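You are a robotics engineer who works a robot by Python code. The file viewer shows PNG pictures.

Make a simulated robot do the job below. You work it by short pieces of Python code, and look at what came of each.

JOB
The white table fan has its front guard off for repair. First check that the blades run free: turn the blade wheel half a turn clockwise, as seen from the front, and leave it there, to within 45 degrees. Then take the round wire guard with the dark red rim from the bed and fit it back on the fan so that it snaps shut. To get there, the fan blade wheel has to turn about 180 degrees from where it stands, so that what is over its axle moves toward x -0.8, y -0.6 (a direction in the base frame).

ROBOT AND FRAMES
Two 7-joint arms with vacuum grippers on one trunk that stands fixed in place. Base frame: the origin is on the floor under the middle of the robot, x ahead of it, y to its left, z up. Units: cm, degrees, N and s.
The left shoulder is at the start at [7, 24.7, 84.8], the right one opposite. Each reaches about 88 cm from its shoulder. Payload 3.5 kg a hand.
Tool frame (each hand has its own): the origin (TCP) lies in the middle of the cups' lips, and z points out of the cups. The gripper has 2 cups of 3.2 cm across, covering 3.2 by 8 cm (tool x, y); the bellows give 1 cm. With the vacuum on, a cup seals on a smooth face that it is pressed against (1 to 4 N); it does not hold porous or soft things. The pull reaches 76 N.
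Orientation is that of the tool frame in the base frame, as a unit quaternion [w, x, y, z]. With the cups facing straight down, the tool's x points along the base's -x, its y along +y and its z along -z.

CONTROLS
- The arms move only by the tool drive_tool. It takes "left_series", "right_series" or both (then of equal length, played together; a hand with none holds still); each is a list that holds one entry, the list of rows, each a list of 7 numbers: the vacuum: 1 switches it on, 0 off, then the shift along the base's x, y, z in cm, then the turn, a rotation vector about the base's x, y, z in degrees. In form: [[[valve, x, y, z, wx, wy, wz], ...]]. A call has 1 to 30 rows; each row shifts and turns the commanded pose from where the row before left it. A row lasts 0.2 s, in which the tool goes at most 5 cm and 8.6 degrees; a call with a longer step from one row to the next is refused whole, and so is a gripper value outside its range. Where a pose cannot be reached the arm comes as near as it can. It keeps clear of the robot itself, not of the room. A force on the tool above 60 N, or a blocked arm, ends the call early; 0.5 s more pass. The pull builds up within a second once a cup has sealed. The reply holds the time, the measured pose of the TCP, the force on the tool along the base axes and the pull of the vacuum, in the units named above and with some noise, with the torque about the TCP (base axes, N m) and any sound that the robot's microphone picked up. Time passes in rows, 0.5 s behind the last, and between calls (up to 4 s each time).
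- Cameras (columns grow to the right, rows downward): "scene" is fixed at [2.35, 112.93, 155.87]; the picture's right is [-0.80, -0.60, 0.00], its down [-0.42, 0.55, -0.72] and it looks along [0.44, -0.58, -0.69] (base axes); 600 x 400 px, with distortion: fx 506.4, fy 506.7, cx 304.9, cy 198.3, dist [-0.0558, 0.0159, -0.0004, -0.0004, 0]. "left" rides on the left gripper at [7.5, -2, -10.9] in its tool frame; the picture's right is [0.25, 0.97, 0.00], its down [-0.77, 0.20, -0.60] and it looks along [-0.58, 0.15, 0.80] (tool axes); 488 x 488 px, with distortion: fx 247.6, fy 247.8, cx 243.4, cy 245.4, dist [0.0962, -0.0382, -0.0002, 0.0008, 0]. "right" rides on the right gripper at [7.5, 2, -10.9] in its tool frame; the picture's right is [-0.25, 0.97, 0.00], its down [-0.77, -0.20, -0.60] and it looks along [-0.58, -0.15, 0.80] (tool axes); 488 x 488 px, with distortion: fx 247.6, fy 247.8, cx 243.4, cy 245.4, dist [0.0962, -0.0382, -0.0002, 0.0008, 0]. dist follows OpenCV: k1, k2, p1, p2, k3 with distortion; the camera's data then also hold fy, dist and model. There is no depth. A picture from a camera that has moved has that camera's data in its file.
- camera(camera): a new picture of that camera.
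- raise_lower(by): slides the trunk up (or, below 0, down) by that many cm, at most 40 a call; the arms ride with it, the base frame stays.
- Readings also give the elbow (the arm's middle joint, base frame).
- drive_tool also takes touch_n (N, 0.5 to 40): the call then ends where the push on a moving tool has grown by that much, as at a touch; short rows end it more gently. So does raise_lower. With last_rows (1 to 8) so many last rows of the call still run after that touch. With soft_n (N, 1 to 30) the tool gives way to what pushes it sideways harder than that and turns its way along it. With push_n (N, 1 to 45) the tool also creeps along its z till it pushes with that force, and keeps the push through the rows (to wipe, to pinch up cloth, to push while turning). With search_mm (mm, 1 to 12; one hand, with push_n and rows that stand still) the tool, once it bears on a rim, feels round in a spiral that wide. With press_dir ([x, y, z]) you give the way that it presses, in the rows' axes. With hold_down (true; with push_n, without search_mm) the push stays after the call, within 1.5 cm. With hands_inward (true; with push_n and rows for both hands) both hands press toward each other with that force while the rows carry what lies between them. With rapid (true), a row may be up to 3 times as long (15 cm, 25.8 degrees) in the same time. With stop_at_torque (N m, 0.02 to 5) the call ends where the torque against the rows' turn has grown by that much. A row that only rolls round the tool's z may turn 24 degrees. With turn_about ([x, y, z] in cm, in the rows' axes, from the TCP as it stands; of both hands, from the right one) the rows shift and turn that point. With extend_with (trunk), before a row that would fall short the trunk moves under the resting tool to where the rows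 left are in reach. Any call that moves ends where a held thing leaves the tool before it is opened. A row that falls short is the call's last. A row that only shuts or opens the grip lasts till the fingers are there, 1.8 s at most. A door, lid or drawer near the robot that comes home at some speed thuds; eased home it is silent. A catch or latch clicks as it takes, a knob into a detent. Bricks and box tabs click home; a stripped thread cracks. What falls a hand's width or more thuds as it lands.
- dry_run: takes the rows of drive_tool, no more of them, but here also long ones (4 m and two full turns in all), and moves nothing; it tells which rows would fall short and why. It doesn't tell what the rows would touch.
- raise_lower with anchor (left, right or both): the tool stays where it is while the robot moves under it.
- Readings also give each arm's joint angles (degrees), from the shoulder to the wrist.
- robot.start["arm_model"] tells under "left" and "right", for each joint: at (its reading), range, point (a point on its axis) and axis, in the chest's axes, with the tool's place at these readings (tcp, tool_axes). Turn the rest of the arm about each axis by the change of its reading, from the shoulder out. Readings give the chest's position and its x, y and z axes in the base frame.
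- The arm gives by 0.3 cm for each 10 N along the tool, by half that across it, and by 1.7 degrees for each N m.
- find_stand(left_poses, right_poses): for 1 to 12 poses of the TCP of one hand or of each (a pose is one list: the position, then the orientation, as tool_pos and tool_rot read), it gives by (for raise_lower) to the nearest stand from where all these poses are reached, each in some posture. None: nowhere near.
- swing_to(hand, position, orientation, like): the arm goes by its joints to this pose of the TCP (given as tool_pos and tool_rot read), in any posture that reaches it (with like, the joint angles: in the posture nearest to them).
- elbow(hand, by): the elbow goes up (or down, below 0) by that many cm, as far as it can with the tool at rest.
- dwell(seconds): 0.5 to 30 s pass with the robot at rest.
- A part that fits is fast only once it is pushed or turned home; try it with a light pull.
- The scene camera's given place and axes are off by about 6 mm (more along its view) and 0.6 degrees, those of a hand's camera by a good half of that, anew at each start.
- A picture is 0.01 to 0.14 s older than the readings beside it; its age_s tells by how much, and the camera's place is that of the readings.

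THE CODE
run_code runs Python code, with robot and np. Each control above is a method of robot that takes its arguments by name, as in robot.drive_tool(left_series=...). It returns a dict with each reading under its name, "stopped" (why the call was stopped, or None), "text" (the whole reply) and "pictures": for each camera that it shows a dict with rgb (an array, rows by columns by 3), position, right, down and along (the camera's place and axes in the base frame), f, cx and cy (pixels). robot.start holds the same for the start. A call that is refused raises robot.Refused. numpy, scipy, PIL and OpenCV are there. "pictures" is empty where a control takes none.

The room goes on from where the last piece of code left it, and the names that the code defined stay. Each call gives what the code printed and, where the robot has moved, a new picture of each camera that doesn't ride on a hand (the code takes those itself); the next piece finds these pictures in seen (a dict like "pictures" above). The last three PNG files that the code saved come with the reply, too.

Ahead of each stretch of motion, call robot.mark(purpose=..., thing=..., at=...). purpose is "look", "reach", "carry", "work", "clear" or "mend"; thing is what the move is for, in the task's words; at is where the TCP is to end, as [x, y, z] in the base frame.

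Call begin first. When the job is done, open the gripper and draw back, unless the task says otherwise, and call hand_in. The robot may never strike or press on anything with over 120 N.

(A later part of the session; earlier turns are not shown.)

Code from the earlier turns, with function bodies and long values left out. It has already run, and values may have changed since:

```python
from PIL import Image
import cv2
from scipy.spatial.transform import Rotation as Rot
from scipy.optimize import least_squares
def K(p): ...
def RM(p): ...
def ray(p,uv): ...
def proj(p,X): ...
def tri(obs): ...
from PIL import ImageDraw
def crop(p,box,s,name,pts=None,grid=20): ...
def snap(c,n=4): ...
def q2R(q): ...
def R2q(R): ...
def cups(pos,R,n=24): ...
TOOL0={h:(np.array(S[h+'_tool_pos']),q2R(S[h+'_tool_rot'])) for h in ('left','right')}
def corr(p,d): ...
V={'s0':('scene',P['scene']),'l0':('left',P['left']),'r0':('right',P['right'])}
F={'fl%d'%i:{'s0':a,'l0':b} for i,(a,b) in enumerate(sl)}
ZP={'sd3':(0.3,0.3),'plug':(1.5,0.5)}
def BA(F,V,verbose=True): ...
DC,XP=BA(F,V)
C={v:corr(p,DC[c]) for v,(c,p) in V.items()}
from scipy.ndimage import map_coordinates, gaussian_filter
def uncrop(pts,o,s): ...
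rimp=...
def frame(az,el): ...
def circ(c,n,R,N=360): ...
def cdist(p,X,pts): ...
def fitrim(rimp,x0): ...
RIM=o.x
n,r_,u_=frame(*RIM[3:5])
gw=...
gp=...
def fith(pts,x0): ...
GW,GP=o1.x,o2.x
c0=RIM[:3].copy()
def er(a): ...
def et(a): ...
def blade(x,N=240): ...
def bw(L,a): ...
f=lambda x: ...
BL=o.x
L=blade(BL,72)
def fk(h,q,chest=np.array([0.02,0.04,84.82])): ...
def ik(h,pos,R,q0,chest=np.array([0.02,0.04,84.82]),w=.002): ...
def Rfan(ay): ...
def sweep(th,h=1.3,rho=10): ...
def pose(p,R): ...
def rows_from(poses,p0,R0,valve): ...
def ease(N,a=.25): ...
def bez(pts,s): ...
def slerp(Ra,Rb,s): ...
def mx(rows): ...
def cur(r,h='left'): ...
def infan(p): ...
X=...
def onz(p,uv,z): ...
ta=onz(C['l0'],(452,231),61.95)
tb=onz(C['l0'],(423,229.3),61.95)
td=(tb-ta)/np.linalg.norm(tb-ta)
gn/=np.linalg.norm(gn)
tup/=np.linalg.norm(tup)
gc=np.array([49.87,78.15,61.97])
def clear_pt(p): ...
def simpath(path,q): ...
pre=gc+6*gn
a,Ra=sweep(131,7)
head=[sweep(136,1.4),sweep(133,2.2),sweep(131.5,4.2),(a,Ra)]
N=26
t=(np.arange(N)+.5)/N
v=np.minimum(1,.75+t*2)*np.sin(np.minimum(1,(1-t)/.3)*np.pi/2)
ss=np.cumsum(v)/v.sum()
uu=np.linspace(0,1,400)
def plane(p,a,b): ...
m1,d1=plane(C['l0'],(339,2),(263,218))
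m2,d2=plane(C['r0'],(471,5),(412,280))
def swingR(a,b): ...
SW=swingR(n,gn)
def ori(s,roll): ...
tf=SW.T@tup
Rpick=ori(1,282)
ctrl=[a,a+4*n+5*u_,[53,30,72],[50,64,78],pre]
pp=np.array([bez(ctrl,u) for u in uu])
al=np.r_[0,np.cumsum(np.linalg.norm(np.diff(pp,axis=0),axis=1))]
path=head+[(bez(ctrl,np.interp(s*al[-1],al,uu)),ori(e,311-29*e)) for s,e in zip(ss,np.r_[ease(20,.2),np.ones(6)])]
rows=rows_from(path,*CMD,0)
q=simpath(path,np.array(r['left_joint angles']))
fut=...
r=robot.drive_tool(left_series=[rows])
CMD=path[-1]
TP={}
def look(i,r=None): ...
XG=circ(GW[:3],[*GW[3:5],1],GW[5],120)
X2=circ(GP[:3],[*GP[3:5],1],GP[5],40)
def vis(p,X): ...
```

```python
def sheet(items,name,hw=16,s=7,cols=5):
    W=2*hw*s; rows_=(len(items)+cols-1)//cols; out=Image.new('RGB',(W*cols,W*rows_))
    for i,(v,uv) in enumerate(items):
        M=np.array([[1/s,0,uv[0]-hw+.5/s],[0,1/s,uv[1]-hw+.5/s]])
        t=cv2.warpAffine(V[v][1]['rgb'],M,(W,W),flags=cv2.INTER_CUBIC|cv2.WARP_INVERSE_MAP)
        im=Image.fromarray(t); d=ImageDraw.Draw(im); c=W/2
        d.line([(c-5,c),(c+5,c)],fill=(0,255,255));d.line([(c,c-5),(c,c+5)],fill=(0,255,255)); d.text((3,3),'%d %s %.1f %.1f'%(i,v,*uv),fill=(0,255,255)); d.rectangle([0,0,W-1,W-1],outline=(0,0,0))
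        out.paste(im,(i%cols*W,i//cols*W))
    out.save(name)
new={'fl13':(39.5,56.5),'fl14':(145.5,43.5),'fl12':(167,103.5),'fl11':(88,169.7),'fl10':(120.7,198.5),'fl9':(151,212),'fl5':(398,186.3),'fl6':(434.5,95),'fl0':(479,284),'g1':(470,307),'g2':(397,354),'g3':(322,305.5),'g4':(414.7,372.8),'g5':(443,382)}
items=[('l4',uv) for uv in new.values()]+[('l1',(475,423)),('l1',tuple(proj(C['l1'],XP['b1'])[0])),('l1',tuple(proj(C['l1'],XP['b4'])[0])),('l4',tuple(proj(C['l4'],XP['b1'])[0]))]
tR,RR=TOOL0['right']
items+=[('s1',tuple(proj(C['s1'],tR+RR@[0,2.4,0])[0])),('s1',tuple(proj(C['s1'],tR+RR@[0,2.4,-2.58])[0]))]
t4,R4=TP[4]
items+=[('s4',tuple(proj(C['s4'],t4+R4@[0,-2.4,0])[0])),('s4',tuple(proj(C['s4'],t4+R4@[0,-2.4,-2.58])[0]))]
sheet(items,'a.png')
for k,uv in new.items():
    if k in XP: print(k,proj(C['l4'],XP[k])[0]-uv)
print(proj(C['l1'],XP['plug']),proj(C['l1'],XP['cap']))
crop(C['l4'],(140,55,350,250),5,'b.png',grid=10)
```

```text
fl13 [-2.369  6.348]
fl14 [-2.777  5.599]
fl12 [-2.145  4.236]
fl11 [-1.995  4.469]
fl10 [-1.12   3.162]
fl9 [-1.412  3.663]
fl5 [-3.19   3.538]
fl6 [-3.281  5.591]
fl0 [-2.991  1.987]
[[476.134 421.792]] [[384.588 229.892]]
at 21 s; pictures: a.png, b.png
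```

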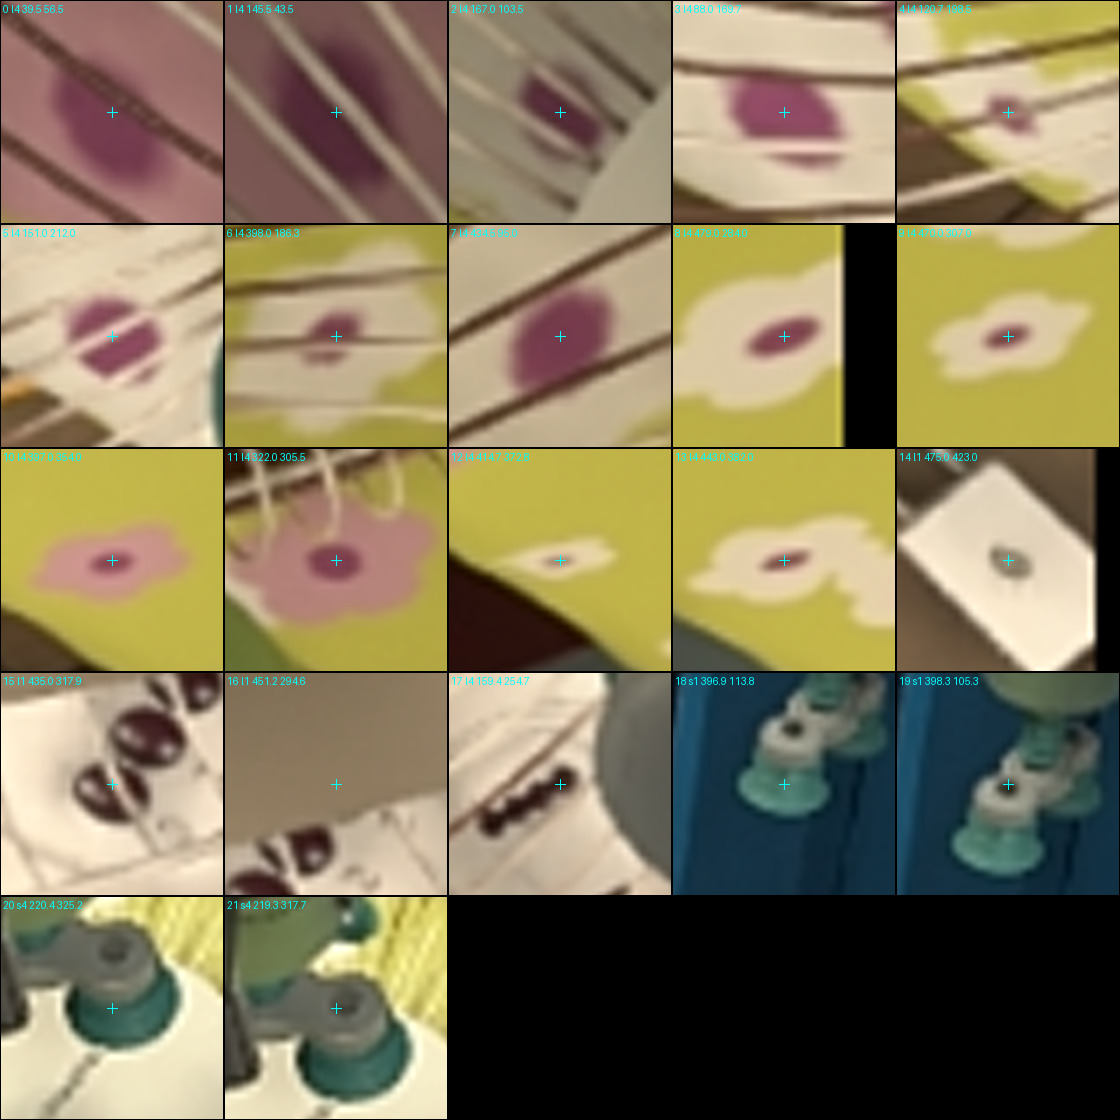

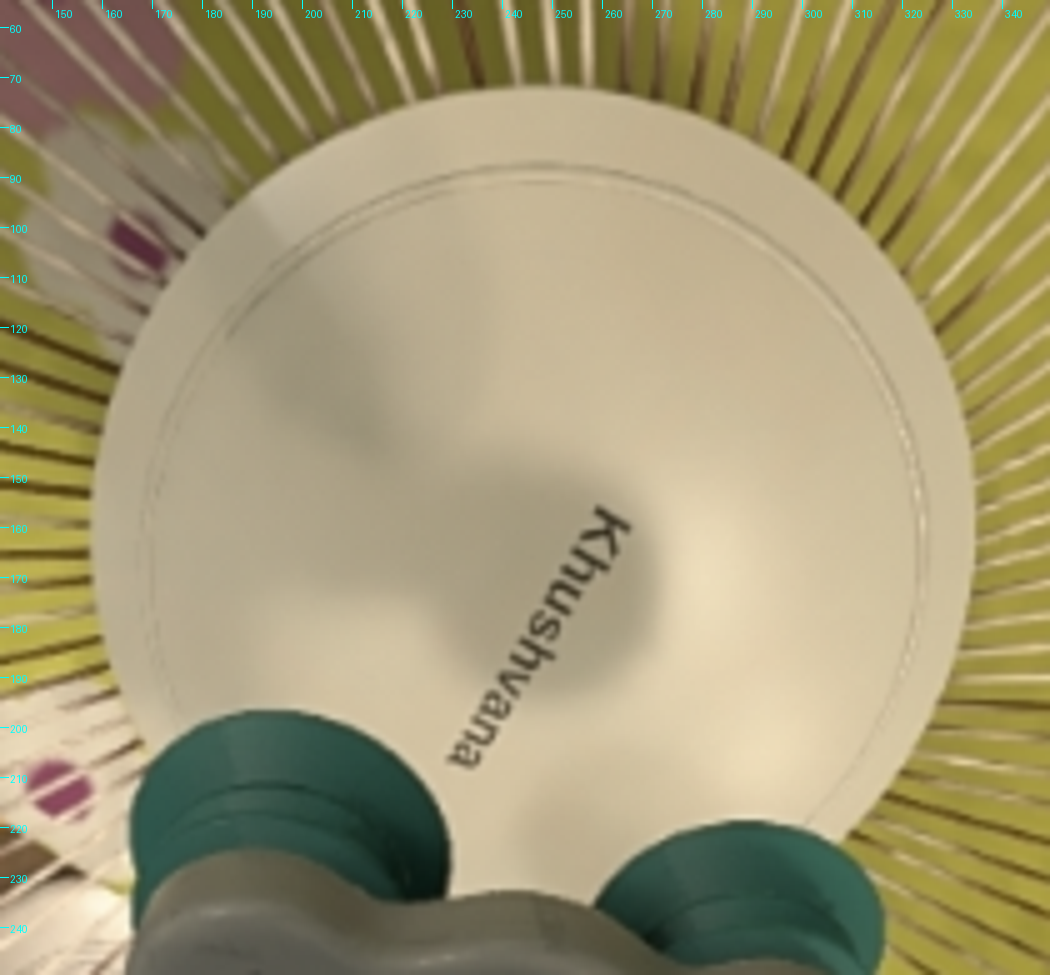

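```python
new.update({'fl13':(39.7,57),'fl11':(88.1,170.6),'fl10':(121,198.6),'fl9':(151.3,212.7),'fl5':(397.4,186.7),'fl6':(434.6,95.6),'g2':(396.9,354.2),'g3':(321.8,305.7),'fl14':(145.5,43.8),'text':(246.7,184.5),'b1':(160.1,254.3),'b4':(149.8,259.9)})
for k,uv in {'g1':(85,277.4),'g2':(120.6,237.4),'g3':(174.3,275.8),'g4':(105.6,221),'g5':(83,212.2)}.items(): F[k]={'s0':uv}
for k,uv in new.items(): F[k]['l4']=uv
F['plug']['l1']=(475.2,423.2);F['b1']['l1']=(435,319)
KP=[('l0',TOOL0['left'],-1,1,(188.8,259.5),1.5),('l0',TOOL0['left'],1,1,(293.2,280),1.5),('r0',TOOL0['right'],1,1,(292.6,255.7),1.5),('r0',TOOL0['right'],-1,1,(191.3,274.7),1.5),('s0',TOOL0['left'],1,1,(331,182.6),.5),('s0',TOOL0['left'],1,0,(330.4,192.1),.5),
('s1',TOOL0['right'],1,0,(396.9,114.2),.5),('s1',TOOL0['right'],1,1,(398.1,105.9),.5),('s4',TP[4],-1,0,(221.9,324.3),.5),('s4',TP[4],-1,1,(220.8,316.7),.5)]
TP[1]=(np.array([70.92,31.03,51.54]),q2R([-0.058,-0.548,0.607,-0.572]))
for s in (-1,1): KP.append(('r1',TP[1],s,0,tuple(proj(C['r1'],TP[1][0]+TP[1][1]@[0,2.4*s,0])[0]),.5))
def BA2():
    names=list(F); ci={'scene':0,'left':1,'right':2}
    vs=sorted({v for n_ in names for v in F[n_]}|{k[0] for k in KP}); hv=[v for v in vs if v[0]!='s']
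    X0=np.array([tri([(C[v],uv) for v,uv in F[n_].items()])[0] for n_ in names]); m=19+6*len(hv)
    def res(x):
        D=x[:18].reshape(3,6); zb=x[18]; E=dict(zip(hv,x[19:m].reshape(-1,6))); X=x[m:].reshape(-1,3)
        Cc={v:corr(V[v][1],D[ci[V[v][0]]]+E.get(v,0)) for v in vs}
        r=[D[0]/[.5,.5,1,.6,.6,.6],D[1]/[.25,.25,.4,.35,.35,.35],D[2]/[.25,.25,.4,.35,.35,.35]]+[E[v]/[.03,.03,.03,.05,.05,.05] for v in hv]
        for n_,Xi in zip(names,X):
            for v,uv in F[n_].items(): r.append((proj(Cc[v],Xi)[0]-uv)/0.35)
            if n_ in ZP: r.append([(Xi[2]-ZP[n_][0])/ZP[n_][1]])
        for v,(t,R),s,b,uv,sg in KP: r.append((proj(Cc[v],t+R@[0,2.4*s,zb*b])[0]-uv)/sg)
        return np.concatenate(r)
    o=least_squares(res,np.r_[DC['scene'],DC['left'],DC['right'],-2.5,np.zeros(6*len(hv)),X0.ravel()])
    D=o.x[:18].reshape(3,6); X=o.x[m:].reshape(-1,3); sd=np.sqrt(np.diag(np.linalg.inv(o.jac.T@o.jac)))
    print('cost',2*o.cost,len(o.fun)-len(o.x));print(D,o.x[18]);print(sd[:18].reshape(3,6));print(o.x[19:m].reshape(-1,6)); print(o.fun[-2*len(KP):].round(1))
    for n_,Xi,s in zip(names,X,sd[m:].reshape(-1,3)): print(n_,Xi,s)
    return {c:D[i] for c,i in ci.items()},dict(zip(names,X))
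DC,XP=BA2()
C={v:corr(p,DC[c]) for v,(c,p) in V.items()}
gp['l4']=uncrop([(140,735),(108,660),(91,530),(110,390),(170,275),(270,170),(400,106),(550,86),(700,113),(830,193),(925,320),(970,460),(972,570),(945,685),(900,775),(850,832)],(140,55),5)
o2=fith(gp,GP);print(o2.x,np.std(o2.fun));GP=o2.x
o1=fith(gw,GW);print(o1.x,np.std(o1.fun));GW=o1.x
o=fitrim(rimp,RIM);print(o.x,np.std(o.fun))
XG=circ(GW[:3],[*GW[3:5],1],GW[5],180)
crop(C['l4'],(0,120,244,320),4,'a.png',pts=[vis(C['l4'],XG)],grid=10)
crop(C['l4'],(244,100,488,320),4,'b.png',pts=[vis(C['l4'],XG)],grid=10)
```

```text
cost 34.301501047425766 95
[[ 0.224  0.451 -0.027 -0.278 -0.974  0.392]
 [ 0.022  0.061  0.105  0.305  0.002  0.01 ]
 [ 0.037  0.21  -0.115 -0.366 -0.261  0.022]] -2.5703054559567176
[[0.131 0.187 0.162 0.083 0.06  0.07 ]
 [0.051 0.062 0.101 0.074 0.058 0.078]
 [0.067 0.083 0.164 0.111 0.125 0.153]]
[[ 0.002 -0.016 -0.005  0.    -0.052 -0.026]
 [-0.003 -0.008  0.006 -0.021  0.018  0.017]
 [ 0.001  0.025 -0.     0.027  0.034  0.009]
 [ 0.002  0.003 -0.002 -0.008 -0.01  -0.   ]
 [-0.001 -0.     0.001  0.     0.004  0.001]]
[-0.8 -0.4 -0.1 -0.6 -0.  -0.1  0.1  0.4  0.4  0.   0.4 -0.3 -0.2 -0.1
  0.2 -0.3 -0.7 -0.8 -0.5 -0.5 -0.  -0.  -0.1  0. ]
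fl0 [88.114 85.063 52.833] [0.149 0.071 0.144]
fl1 [90.356 89.908 52.646] [0.155 0.094 0.167]
fl2 [91.083 94.423 52.74 ] [0.156 0.098 0.167]
fl3 [81.746 94.371 52.763] [0.134 0.094 0.159]
fl4 [84.131 98.962 52.803] [0.14  0.098 0.162]
fl5 [65.794 85.936 52.61 ] [0.095 0.064 0.138]
fl6 [60.289 92.375 52.721] [0.087 0.073 0.141]
fl7 [67.8   69.409 52.612] [0.111 0.076 0.155]
fl8 [59.844 67.96  52.819] [0.095 0.074 0.149]
fl9 [46.296 65.883 52.531] [0.061 0.062 0.111]
fl10 [42.911 65.28  52.359] [0.062 0.063 0.109]
fl11 [39.12  66.318 52.554] [0.063 0.064 0.107]
fl12 [42.252 76.926 52.586] [0.064 0.064 0.119]
fl13 [33.096 73.235 52.712] [0.07  0.067 0.109]
fl14 [39.058 79.453 52.799] [0.067 0.065 0.12 ]
text [49.937 78.514 61.774] [0.061 0.056 0.109]
sd1 [41.307 17.286  0.521] [0.108 0.134 0.316]
sd2 [47.64  26.787  0.31 ] [0.103 0.115 0.296]
sd3 [50.359 30.788 -0.01 ] [0.103 0.109 0.22 ]
plug [52.043 33.239  1.161] [0.082 0.092 0.236]
b1 [59.343 19.96   5.198] [0.082 0.112 0.245]
b4 [57.903 15.047  5.21 ] [0.102 0.129 0.267]
cap [65.661 25.502 43.86 ] [0.093 0.065 0.147]
g1 [92.658 82.097 52.666] [0.248 0.077 0.193]
g2 [96.57  67.674 52.578] [0.302 0.124 0.221]
g3 [75.004 67.823 52.713] [0.329 0.185 0.335]
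g4 [104.652  66.436  52.9  ] [0.314 0.125 0.211]
g5 [112.873  68.136  52.759] [0.327 0.119 0.208]
[49.922 78.479 60.84  -0.014 -0.024  6.426] 0.4758311007650763
[49.998 78.623 55.042 -0.003 -0.028 21.733] 0.4438194664461452
[ 67.77   22.829  42.567 126.263  19.667  21.682] 0.6195735948831491
at 21 s; pictures: a.png, b.png
```

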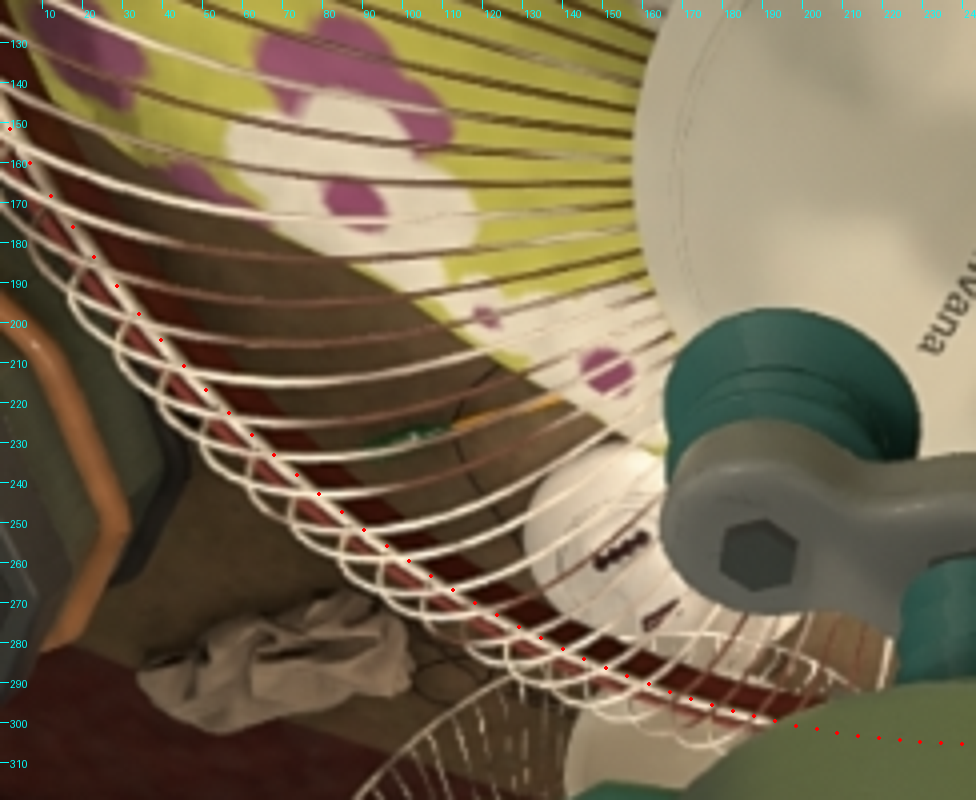

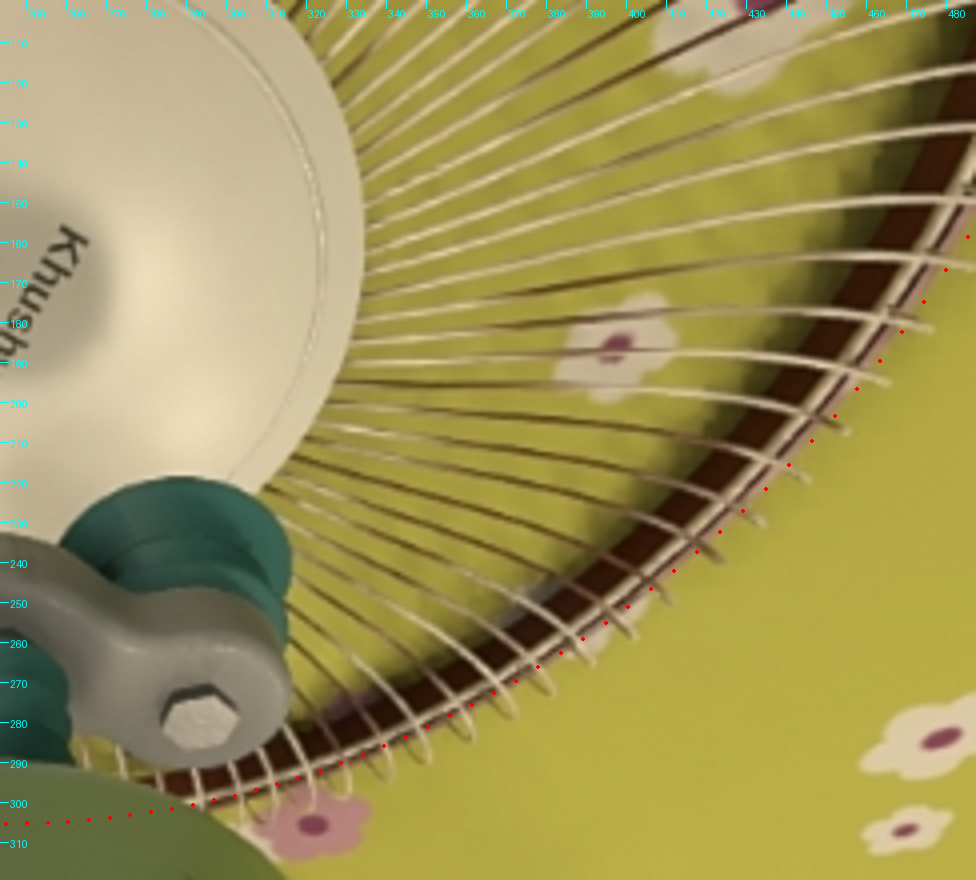

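```python
gw['l4']=np.r_[uncrop([(8,120),(70,222),(138,313),(228,412),(318,493),(408,560),(518,627),(630,676),(750,714)],(0,120),4),uncrop([(965,190),(930,250),(890,312),(835,392),(780,452),(720,515),(640,586),(560,648),(470,702),(380,748),(290,780),(200,802)],(244,100),4)]
def gres(x):
    g=np.array([x[3],x[4],1]);g/=np.linalg.norm(g)
    return np.concatenate([cdist(C[v],circ(x[:3],g,x[5],720),gw[v]) for v in gw]+[cdist(C[v],circ(x[:3]+g*x[6],g,x[7],720),gp[v]) for v in gp])
o=least_squares(gres,np.r_[GW,5.8,6.42],loss='soft_l1',f_scale=.5);print(o.x,np.std(o.fun));G=o.x
gn=np.array([G[3],G[4],1]);gn/=np.linalg.norm(gn); Htop=(XP['text']-G[:3])@gn; gc=G[:3]+gn*Htop; print(gc,Htop)
Rpick2=swingR(-Rpick[:,2],gn)@Rpick
if np.linalg.norm(gc-[49.93,78.5,61.77])<.2:
    hs=[5.3,4.3,3.2,2.2,1.4,.9,.5,.15,-.15,-.4,-.6,-.8,-1.0]
    off=CMD[0]-(gc+6.2*gn); off-=gn*(off@gn)
    path=[(gc+h*gn+off*max(0,1-(i+1)/4),slerp(Rpick,Rpick2,min(1,(i+1)/4))) for i,h in enumerate(hs)]
    rows=rows_from(path,*CMD,1)
    for i in range(4): rows[i][0]=0
    robot.mark(purpose='reach',thing='round wire guard with the dark red rim',at=[float(v) for v in gc])
    r=robot.drive_tool(left_series=[rows],touch_n=4); print(r['stopped'],r['text'])
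    look(5,r)
    crop(C['l5'],(0,0,488,488),2,'a.png',pts=[vis(C['l5'],circ(G[:3],gn,G[5],120)),vis(C['l5'],circ(G[:3]+gn*G[6],gn,G[7],40))])
```

```text
[49.983 78.557 54.741 -0.006 -0.011 21.68   6.095  6.433] 0.5879830895844365
[49.938 78.482 61.773] 7.032966174958154
stopped in row 9 (left hand): the force on the tool changed by as much as was asked; the commanded pose now lies on the row's line, as far along as the tool got time_s: 24.6
left_tool_pos: [50.08, 78.64, 62.03]
left_tool_rot: [-0.002, 0.535, 0.845, 0.004]
left_ft_force: [-0.1, 0.6, 0.5]
left_ft_torque: [-0.01, 0.05, 0.03]
left_pull: 75.4
left_joint angles: [99.4, 52.3, -12.2, 18.2, -18.6, -76.4, -99.7]
left_elbow: [28.46, 53.15, 85.4]
right_tool_pos: [48.1, 6.51, 81.57]
right_tool_rot: [0.0, 0.001, 1.0, 0.0]
right_ft_force: [-0.1, 0.4, 1.4]
right_ft_torque: [0.04, 0.01, 0.02]
right_pull: 0.2
right_joint angles: [137.7, -8.4, 64.4, 80.6, 64.6, -51.8, 0.0]
right_elbow: [31.55, -16.71, 109.98]
left joints allow a turn about the tool's z of: [70.0, -310.0]
trunk travel left (down, up): [-34.4, 49.6]
chest position: [0.04, 0.05, 84.85]
chest axes: [[1.0, 0.0, -0.0004], [0.0, 1.0, -0.0003], [0.0004, 0.0003, 1.0]]
stopped in row 9 (left hand): the force on the tool changed by as much as was asked; the commanded pose now lies on the row's line, as far along as the tool got
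at 25 s; pictures: scene, a.png
```

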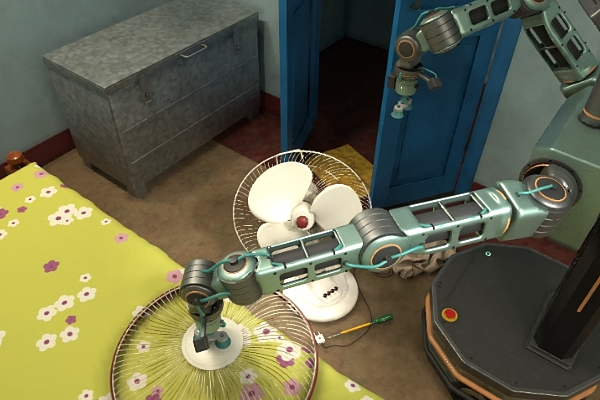

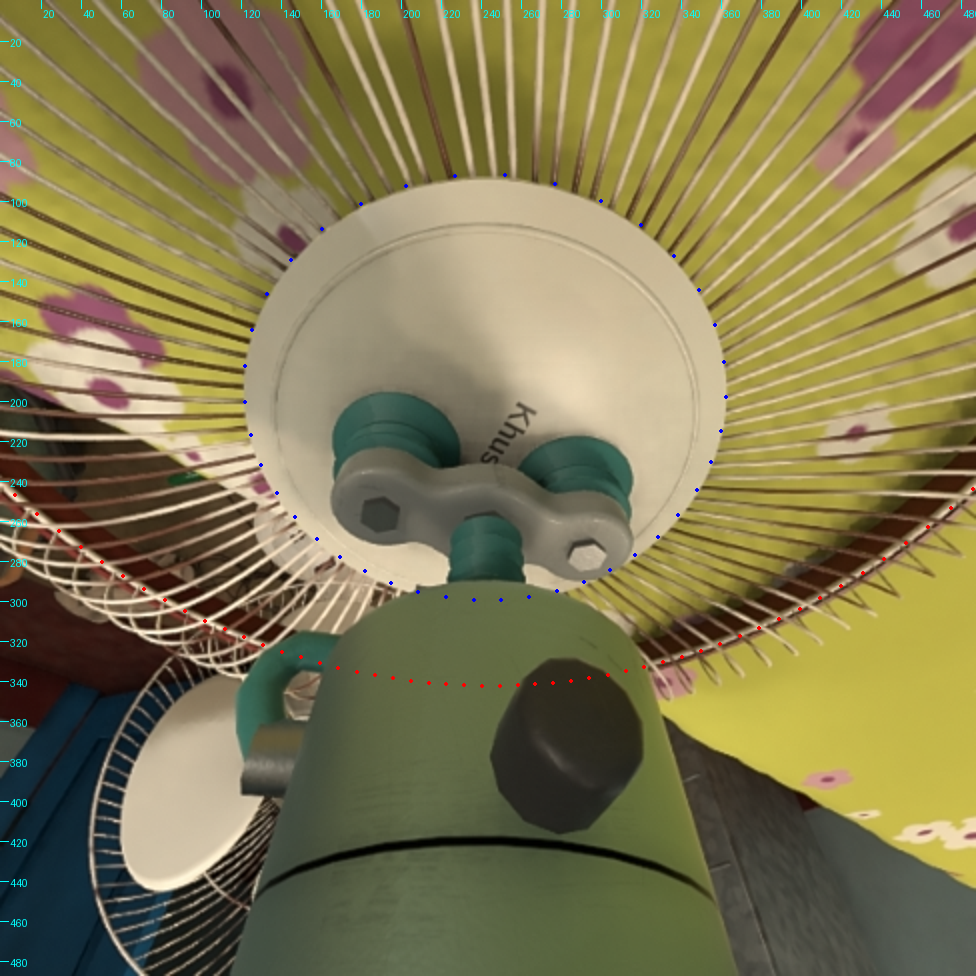

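```python
def ridge(v,Xc,half=3,thr=25,w=2.5,mask=None):
    p=C[v]; g=p['rgb'].astype(float).min(2); d=Xc-p['position']; ok=(d@p['along'])/np.linalg.norm(d,axis=1)>.55
    U=proj(p,Xc); T=np.roll(U,-1,0)-np.roll(U,1,0); T/=np.linalg.norm(T,axis=1)[:,None]; out=[]
    s=np.arange(-half-w,half+w+.01,.1); k=int(round(w/.1))
    for u,t,o_ in zip(U,T,ok):
        if not o_ or not(4<u[0]<g.shape[1]-5 and 4<u[1]<g.shape[0]-5): continue
        if mask and mask(u): continue
        m=np.array([-t[1],t[0]]); pr=np.mean([map_coordinates(g,(u+np.outer(s,m)+j*t).T[::-1],order=1,mode='nearest') for j in (-2,-1,0,1,2)],0); pr=gaussian_filter(pr,5)
        sc=pr[k:-k]-np.maximum(pr[:-2*k],pr[2*k:]); s2=pr[k:-k]-.5*(pr[:-2*k]+pr[2*k:]); i=np.argmax(s2)
        if sc[i]>thr and 0<i<len(sc)-1: out.append(u+m*s[k+i])
    return np.array(out)
Xc=circ(np.array([67.85,22.9,42.57]),n,21.68,240)
gm=lambda u:(165<u[0]<318 and 195<u[1]<295) or (u[1]>285 and 115<u[0]<370 and not u[1]<292)
rp={v:ridge(v,Xc,half=2.5,mask=gm if v[0]!='s' else None) for v in ('s3','s5','r5','l4','l5')}
print({v:len(rp[v]) for v in rp})
def fitrim2(rp,x0):
    f=lambda x:np.concatenate([cdist(C[v],circ(x[:3],frame(x[3],x[4])[0],x[5],720),rp[v]) for v in rp])
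    return least_squares(f,x0,loss='cauchy',f_scale=.3)
o=fitrim2(rp,RIM);print('now',o.x,np.median(abs(o.fun))); RIM2=o.x
rp0={v:ridge(v,Xc,half=2.5,mask=gm if v[0]!='s' else None) for v in ('s0','r0','l0')}
o=fitrim2(rp0,RIM);print('start',o.x,np.median(abs(o.fun)));RIM0=o.x
X=circ(RIM2[:3],frame(*RIM2[3:5])[0],RIM2[5],90)
crop(C['l5'],(30,300,180,488),5,'a.png',pts=[rp['l5'],vis(C['l5'],X)])
crop(C['r5'],(220,60,420,310),4,'b.png',pts=[rp['r5'],vis(C['r5'],X)])
crop(C['s5'],(220,135,400,335),4,'c.png',pts=[rp['s5'],vis(C['s5'],X)])
```

```text
{'s3': 162, 's5': 168, 'r5': 99, 'l4': 95, 'l5': 67}
now [ 67.947  22.898  42.558 125.437  19.448  21.642] 0.10268779301056329
start [ 67.767  22.789  42.594 126.433  19.496  21.631] 0.0928844742669934
at 25 s; pictures: a.png, b.png, c.png
```

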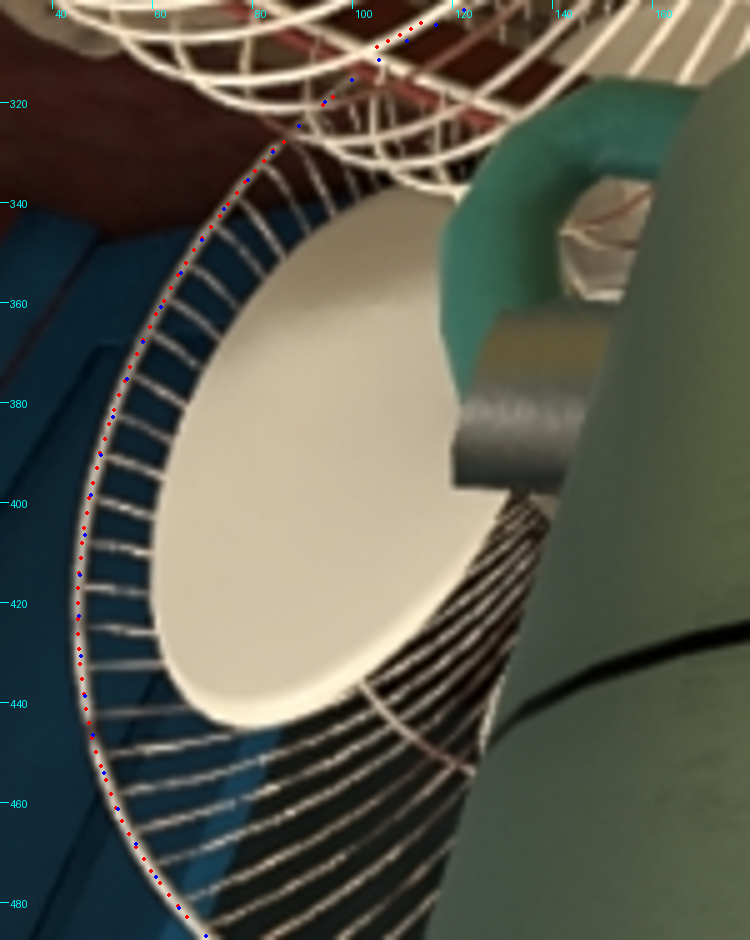

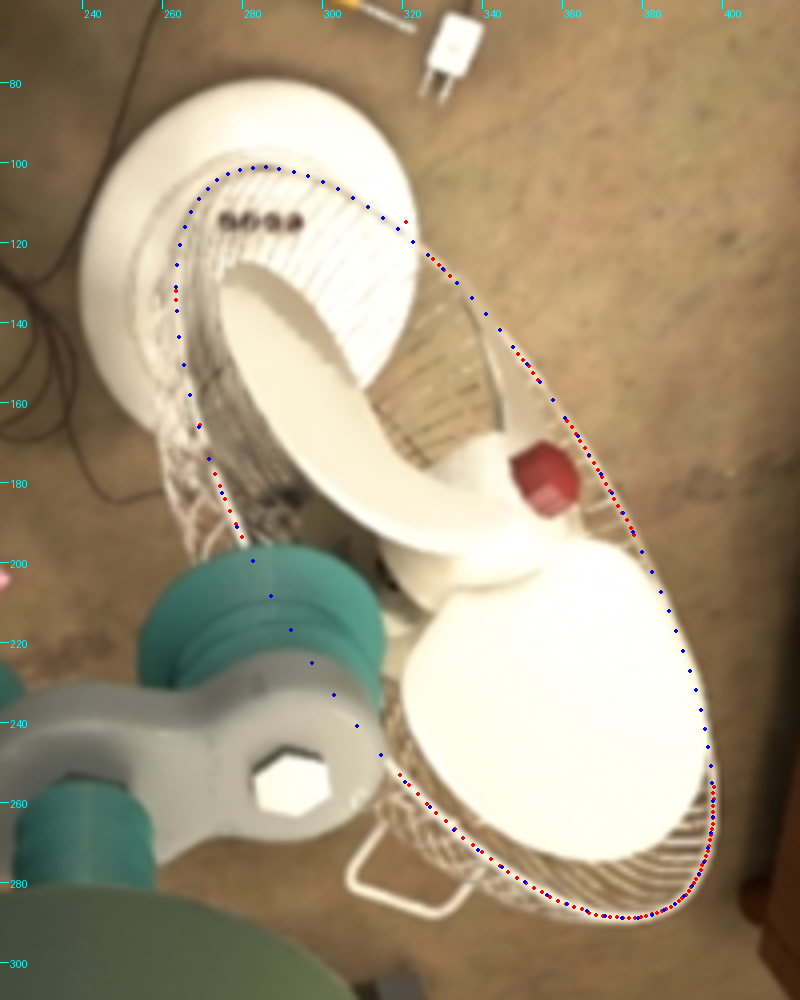

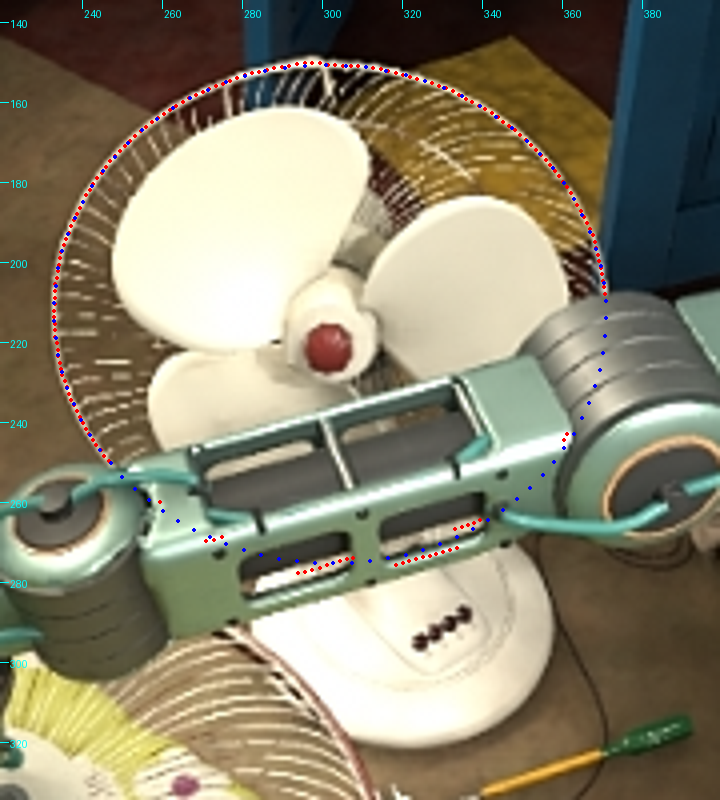

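```python
c0=RIM2[:3].copy(); n,r_,u_=frame(*RIM2[3:5])
p5,R5=TP[5]; gt=R5.T@(G[:3]-p5); gz=R5.T@gn; print(gt,gz)
print(np.degrees(Rot.from_matrix(R5@Rpick2.T).as_rotvec()))
CMD=(gc+gn*((p5-gc)@gn),Rpick2); print(CMD[0])
SW=swingR(n,gn); yy=SW.T@Rpick2[:,1]; roll0=np.degrees(np.arctan2(yy@r_,yy@u_))%360
def onpl(p,uv,c,m): d=ray(p,uv); return p['position']+d*((c-p['position'])@m)/(d@m)
ta=onpl(C['l4'],uncrop([(598,508)],(140,55),5)[0],gc,gn);tb=onpl(C['l4'],uncrop([(447,762)],(140,55),5)[0],gc,gn); tf=SW.T@np.cross(gn,tb-ta); tang=np.degrees(np.arctan2(tf@r_,tf@u_)); print(roll0,tang)
roll1=348
pe=c0+(7.3+5.0)*n
ctrl=[CMD[0],CMD[0]+[0,-1,16],[52,55,80],c0+24*n+14*u_,c0+26*n-2*u_,pe]
pp=np.array([bez(ctrl,u) for u in uu]); al=np.r_[0,np.cumsum(np.linalg.norm(np.diff(pp,axis=0),axis=1))]
ee=np.r_[np.zeros(4),ease(21,.3),np.ones(5)]
path=[(bez(ctrl,np.interp(s*al[-1],al,uu)),ori(1-e,roll0+(roll1-roll0)*e)) for s,e in zip(ease(30,.3),ee)]
rows=rows_from(path,*CMD,1); print(mx(rows))
from scipy.spatial import cKDTree
Lb=blade(BL,120)
fanpts=np.vstack([circ(c0,n,21.7,200)]+[bw(Lb,a+178) for a in (30,150,270)]+[circ(c0+4.8*n,n,1.8,12)]+[circ(c0-4*n,n,21,100),c0+26*u_-3*n]); T_=cKDTree(fanpts)
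def chk(path,q):
  for p,R in path:
    rim=circ(p+R@gt-1.9*(R@gz),R@gz,22.5,180)
    db=np.min(np.hypot(np.maximum(0,61-rim[:,1]),np.maximum(0,rim[:,2]-52.7)))
    q,e=ik('left',p,R,q,w=.006); J=fk('left',q)[2]
    dw=min(np.hypot(max(0,61-c[1]),max(0,c[2]-53))-rad for c,rad in [(J[5],5.5),(J[4],6)])
    print(p.round(1),infan(p).round(1),'bed %.1f fan %.1f wrist-bed %.1f rhand %.1f'%(db,T_.query(rim)[0].min(),dw,np.linalg.norm(rim-[48,6.5,81.6],axis=1).min()),q.round(0),round(e,2))
chk(path,np.array(r['left_joint angles']))
print(robot.dry_run(left_series=[rows])['text'])
```

```text
[-0.09  -0.157  7.288] [ 0.001 -0.006 -1.   ]
[-0.099  0.313  0.174]
[49.936 78.479 62.027]
280.74894449963085 -64.12019505457941
(30, np.float64(2.78), np.float64(5.94))
[49.9 78.5 62.3] [-17.5   0.   59.1] bed 0.0 fan 31.8 wrist-bed 22.8 rhand 57.2 [101.  52. -14.  20. -21. -75. -98.] 0.0
[49.9 78.4 63. ] [-17.5   0.7  59.3] bed 0.7 fan 31.9 wrist-bed 23.5 rhand 56.8 [103.  52. -16.  21. -22. -75. -97.] 0.0
[50.  78.2 64.1] [-17.4   1.9  59.5] bed 1.9 fan 32.2 wrist-bed 24.6 rhand 56.1 [106.  52. -19.  23. -23. -75. -96.] 0.0
[50.  77.7 65.7] [-17.2   3.4  59.6] bed 3.4 fan 32.4 wrist-bed 26.2 rhand 54.9 [110.  50. -23.  26. -26. -74. -94.] 0.0
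[50.1 76.9 67.4] [-16.7   5.4  59.5] bed 5.1 fan 32.5 wrist-bed 27.9 rhand 53.3 [115.  49. -27.  31. -28. -73. -92.] 0.0
[50.2 75.5 69.3] [-16.1   7.5  59. ] bed 6.5 fan 32.3 wrist-bed 29.7 rhand 50.9 [120.  47. -31.  36. -31. -72. -91.] 0.0
[50.4 73.6 70.9] [-15.1   9.6  58. ] bed 7.2 fan 31.8 wrist-bed 31.3 rhand 47.9 [125.  45. -34.  41. -35. -71. -90.] 0.0
[50.7 71.3 72.1] [-14.   11.4  56.4] bed 7.3 fan 31.1 wrist-bed 32.5 rhand 44.5 [130.  43. -36.  47. -38. -69. -91.] 0.0
[51.1 68.7 72.9] [-12.8  12.9  54.5] bed 6.6 fan 30.4 wrist-bed 33.0 rhand 41.1 [134.  42. -38.  53. -41. -66. -92.] 0.0
[51.5 65.9 73.2] [-11.5  14.   52.3] bed 5.5 fan 28.6 wrist-bed 33.0 rhand 37.7 [136.  40. -38.  59. -44. -63. -93.] 0.0
[51.9 63.2 73.1] [-10.3  14.7  49.9] bed 3.9 fan 26.8 wrist-bed 32.4 rhand 34.5 [138.  39. -39.  64. -47. -59. -96.] 0.0
[52.3 60.5 72.6] [-9.  15.1 47.4] bed 2.1 fan 25.2 wrist-bed 31.4 rhand 31.6 [139.  38. -39.  69. -49. -55. -99.] 0.0
[52.7 57.9 71.8] [-7.9 15.1 44.9] bed 0.1 fan 23.6 wrist-bed 30.0 rhand 29.0 [ 139.   37.  -39.   73.  -52.  -50. -102.] 0.0
[53.1 55.3 70.7] [-6.7 14.9 42.4] bed 0.0 fan 22.3 wrist-bed 28.1 rhand 26.6 [ 139.   37.  -38.   77.  -53.  -45. -107.] 0.0
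[53.5 52.9 69.3] [-5.7 14.3 39.9] bed 0.0 fan 21.0 wrist-bed 26.0 rhand 24.6 [ 138.   37.  -37.   81.  -55.  -41. -112.] 0.0
[53.9 50.7 67.8] [-4.7 13.5 37.4] bed 0.0 fan 19.9 wrist-bed 23.5 rhand 22.9 [ 136.   38.  -35.   83.  -57.  -36. -117.] 0.0
[54.3 48.6 66. ] [-3.8 12.5 35. ] bed 0.0 fan 18.9 wrist-bed 20.8 rhand 21.5 [ 133.   39.  -32.   85.  -59.  -32. -122.] 0.0
[54.7 46.7 64. ] [-3.  11.3 32.6] bed 2.6 fan 17.9 wrist-bed 17.8 rhand 20.5 [ 129.   40.  -29.   86.  -61.  -28. -128.] 0.0
[55.1 44.9 61.9] [-2.3  9.8 30.4] bed 5.4 fan 17.0 wrist-bed 14.8 rhand 19.9 [ 124.   42.  -25.   86.  -63.  -25. -134.] 0.0
[55.4 43.3 59.7] [-1.6  8.2 28.2] bed 8.0 fan 16.1 wrist-bed 11.7 rhand 19.7 [ 119.   43.  -21.   85.  -65.  -22. -140.] 0.0
[55.8 41.8 57.4] [-1.1  6.5 26.1] bed 10.3 fan 15.1 wrist-bed 8.7 rhand 19.8 [ 112.   45.  -15.   83.  -67.  -20. -145.] 0.0
[56.3 40.4 55. ] [-0.7  4.7 24. ] bed 12.4 fan 13.9 wrist-bed 6.2 rhand 20.3 [ 104.   45.  -10.   79.  -70.  -18. -148.] 0.0
[56.8 39.2 52.7] [-0.3  3.  22. ] bed 14.2 fan 12.0 wrist-bed 3.4 rhand 21.0 [  97.   45.   -4.   75.  -71.  -16. -151.] 0.0
[57.5 37.9 50.7] [-0.2  1.6 19.9] bed 15.8 fan 10.0 wrist-bed 1.3 rhand 21.8 [  91.   44.    0.   71.  -72.  -15. -152.] 0.0
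[58.3 36.5 49. ] [-0.1  0.5 17.9] bed 17.2 fan 8.4 wrist-bed 0.6 rhand 22.7 [  87.   43.    4.   68.  -72.  -13. -151.] 0.0
[59.2 35.2 47.9] [-0.  0. 16.] bed 18.5 fan 6.8 wrist-bed 1.0 rhand 23.4 [  85.   41.    6.   66.  -71.  -12. -151.] 0.0
[60.  34.  47.2] [-0.  -0.1 14.4] bed 19.7 fan 5.2 wrist-bed 1.8 rhand 23.8 [  83.   39.    7.   64.  -70.  -12. -150.] 0.0
[60.7 33.1 46.9] [-0.  -0.1 13.3] bed 20.6 fan 4.1 wrist-bed 2.5 rhand 24.1 [  83.   38.    8.   64.  -69.  -11. -150.] 0.0
[61.1 32.5 46.7] [-0.  -0.  12.5] bed 21.2 fan 3.4 wrist-bed 3.0 rhand 24.3 [  82.   38.    9.   63.  -69.  -11. -150.] 0.0
[61.2 32.3 46.7] [-0.   0.  12.3] bed 21.4 fan 3.1 wrist-bed 3.1 rhand 24.3 [  82.   38.    9.   63.  -68.  -11. -150.] 0.0
every row is in reach
at 25 s; pictures: scene
```

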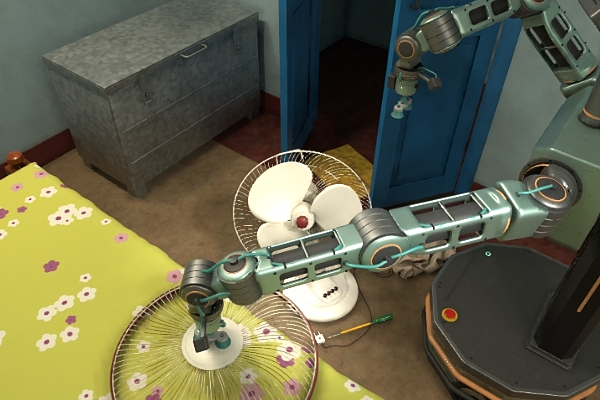

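```python
pe=c0+(7.3+4.5)*n
ctrl=[CMD[0],CMD[0]+[0,-1,18],[53,50,84],c0+17*n+20*u_,c0+21*n-2*u_,pe]
pp=np.array([bez(ctrl,u) for u in uu]); al=np.r_[0,np.cumsum(np.linalg.norm(np.diff(pp,axis=0),axis=1))]
ee=np.r_[np.zeros(7),ease(18,.3),np.ones(5)]; e2=np.r_[np.zeros(4),ease(22,.3),np.ones(4)]
path=[(bez(ctrl,np.interp(s*al[-1],al,uu)),ori(1-e,roll0+(roll1-roll0)*f_)) for s,e,f_ in zip(ease(30,.3),ee,e2)]
rows=rows_from(path,*CMD,1); print(mx(rows))
chk(path,np.array(r['left_joint angles']))
print(robot.dry_run(left_series=[rows])['text'])
```

```text
(30, np.float64(2.99), np.float64(6.36))
[49.9 78.5 62.3] [-17.5   0.1  59.1] bed 0.0 fan 31.8 wrist-bed 22.8 rhand 57.2 [101.  52. -14.  20. -21. -75. -98.] 0.0
[49.9 78.4 63.1] [-17.5   0.8  59.3] bed 0.8 fan 32.0 wrist-bed 23.6 rhand 56.8 [103.  52. -16.  21. -22. -75. -97.] 0.0
[50.  78.2 64.3] [-17.4   2.   59.5] bed 2.0 fan 32.2 wrist-bed 24.8 rhand 56.0 [106.  51. -19.  23. -24. -75. -96.] 0.0
[50.  77.7 65.9] [-17.2   3.7  59.7] bed 3.7 fan 32.4 wrist-bed 26.4 rhand 54.8 [111.  50. -23.  26. -26. -74. -93.] 0.0
[50.1 76.8 67.9] [-16.7   5.8  59.6] bed 5.6 fan 32.6 wrist-bed 28.4 rhand 53.1 [116.  48. -28.  31. -29. -73. -91.] 0.01
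[50.3 75.4 69.9] [-16.1   8.1  59.1] bed 7.6 fan 32.3 wrist-bed 30.4 rhand 51.0 [121.  45. -34.  37. -31. -71. -90.] 0.0
[50.6 73.5 71.7] [-15.2  10.5  58.1] bed 9.5 fan 31.7 wrist-bed 32.2 rhand 48.5 [126.  42. -38.  43. -34. -69. -90.] 0.0
[51.  71.1 73.3] [-14.1  12.7  56.6] bed 11.0 fan 30.7 wrist-bed 33.8 rhand 45.5 [129.  38. -41.  49. -36. -67. -90.] 0.0
[51.5 68.4 74.5] [-12.9  14.6  54.6] bed 11.5 fan 29.7 wrist-bed 35.0 rhand 42.1 [133.  34. -43.  55. -39. -65. -91.] 0.0
[52.  65.5 75.2] [-11.7  16.1  52.4] bed 10.9 fan 28.1 wrist-bed 35.6 rhand 38.6 [135.  32. -43.  60. -41. -63. -92.] 0.0
[52.6 62.6 75.5] [-10.5  17.3  49.9] bed 9.7 fan 25.9 wrist-bed 35.7 rhand 34.9 [137.  31. -43.  65. -44. -60. -93.] 0.0
[53.2 59.7 75.4] [-9.3 18.2 47.3] bed 7.9 fan 23.8 wrist-bed 35.3 rhand 31.4 [139.  30. -42.  69. -47. -57. -95.] 0.0
[53.8 56.8 75. ] [-8.1 18.7 44.6] bed 5.9 fan 22.0 wrist-bed 34.3 rhand 28.2 [140.  29. -40.  73. -49. -53. -98.] 0.0
[54.5 54.  74.2] [-7.  18.8 41.8] bed 3.6 fan 20.6 wrist-bed 32.9 rhand 25.3 [ 141.   29.  -39.   77.  -51.  -48. -101.] 0.0
[55.1 51.3 73.1] [-6.  18.7 39. ] bed 1.1 fan 19.4 wrist-bed 31.1 rhand 22.7 [ 140.   29.  -38.   81.  -53.  -43. -105.] 0.0
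[55.7 48.7 71.8] [-5.  18.2 36.2] bed 0.0 fan 18.5 wrist-bed 29.0 rhand 20.5 [ 139.   29.  -36.   84.  -54.  -38. -109.] 0.0
[56.3 46.3 70.1] [-4.1 17.4 33.5] bed 0.4 fan 17.6 wrist-bed 26.5 rhand 18.7 [ 137.   30.  -34.   87.  -56.  -33. -114.] 0.0
[56.8 44.1 68.1] [-3.2 16.2 30.9] bed 3.9 fan 16.9 wrist-bed 23.7 rhand 17.5 [ 134.   31.  -31.   88.  -58.  -28. -120.] 0.0
[57.3 42.1 66. ] [-2.5 14.8 28.3] bed 7.1 fan 16.1 wrist-bed 20.6 rhand 16.7 [ 130.   33.  -28.   89.  -60.  -24. -126.] 0.0
[57.8 40.4 63.6] [-1.8 13.1 26. ] bed 10.1 fan 15.1 wrist-bed 17.3 rhand 16.4 [ 125.   35.  -24.   89.  -62.  -20. -132.] 0.0
[58.2 38.9 61. ] [-1.3 11.2 23.8] bed 12.7 fan 13.9 wrist-bed 14.0 rhand 16.6 [ 118.   38.  -19.   87.  -65.  -17. -138.] 0.0
[58.5 37.7 58.3] [-0.9  9.  21.8] bed 14.9 fan 11.9 wrist-bed 10.9 rhand 17.2 [ 111.   39.  -14.   84.  -68.  -14. -143.] 0.0
[58.8 36.7 55.6] [-0.5  6.8 20. ] bed 16.5 fan 9.3 wrist-bed 7.2 rhand 18.3 [ 103.   40.   -9.   79.  -71.  -13. -146.] 0.0
[59.  35.9 53. ] [-0.3  4.6 18.4] bed 17.7 fan 7.5 wrist-bed 4.3 rhand 19.6 [  96.   40.   -4.   75.  -72.  -11. -149.] 0.0
[59.3 35.3 50.7] [-0.1  2.6 16.9] bed 18.5 fan 6.6 wrist-bed 2.5 rhand 21.2 [  91.   40.   -1.   70.  -73.  -10. -150.] 0.0
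[59.7 34.5 48.7] [-0.   1.1 15.5] bed 19.2 fan 6.1 wrist-bed 1.8 rhand 22.6 [  87.   39.    2.   67.  -73.  -10. -149.] 0.0
[60.3 33.7 47.4] [-0.   0.1 14.1] bed 20.1 fan 4.8 wrist-bed 2.0 rhand 23.7 [  84.   38.    5.   64.  -72.   -9. -149.] 0.0
[60.9 32.8 46.7] [-0.  -0.1 12.8] bed 20.9 fan 3.7 wrist-bed 2.6 rhand 24.3 [  82.   37.    6.   62.  -71.   -9. -148.] 0.0
[61.3 32.2 46.5] [-0.  -0.  12.1] bed 21.6 fan 2.9 wrist-bed 3.1 rhand 24.5 [  82.   36.    7.   62.  -70.   -9. -148.] 0.0
[61.5 32.  46.5] [-0.   0.  11.8] bed 21.8 fan 2.6 wrist-bed 3.3 rhand 24.5 [  82.   36.    7.   62.  -70.   -9. -148.] 0.0
every row is in reach
at 25 s; pictures: scene
```

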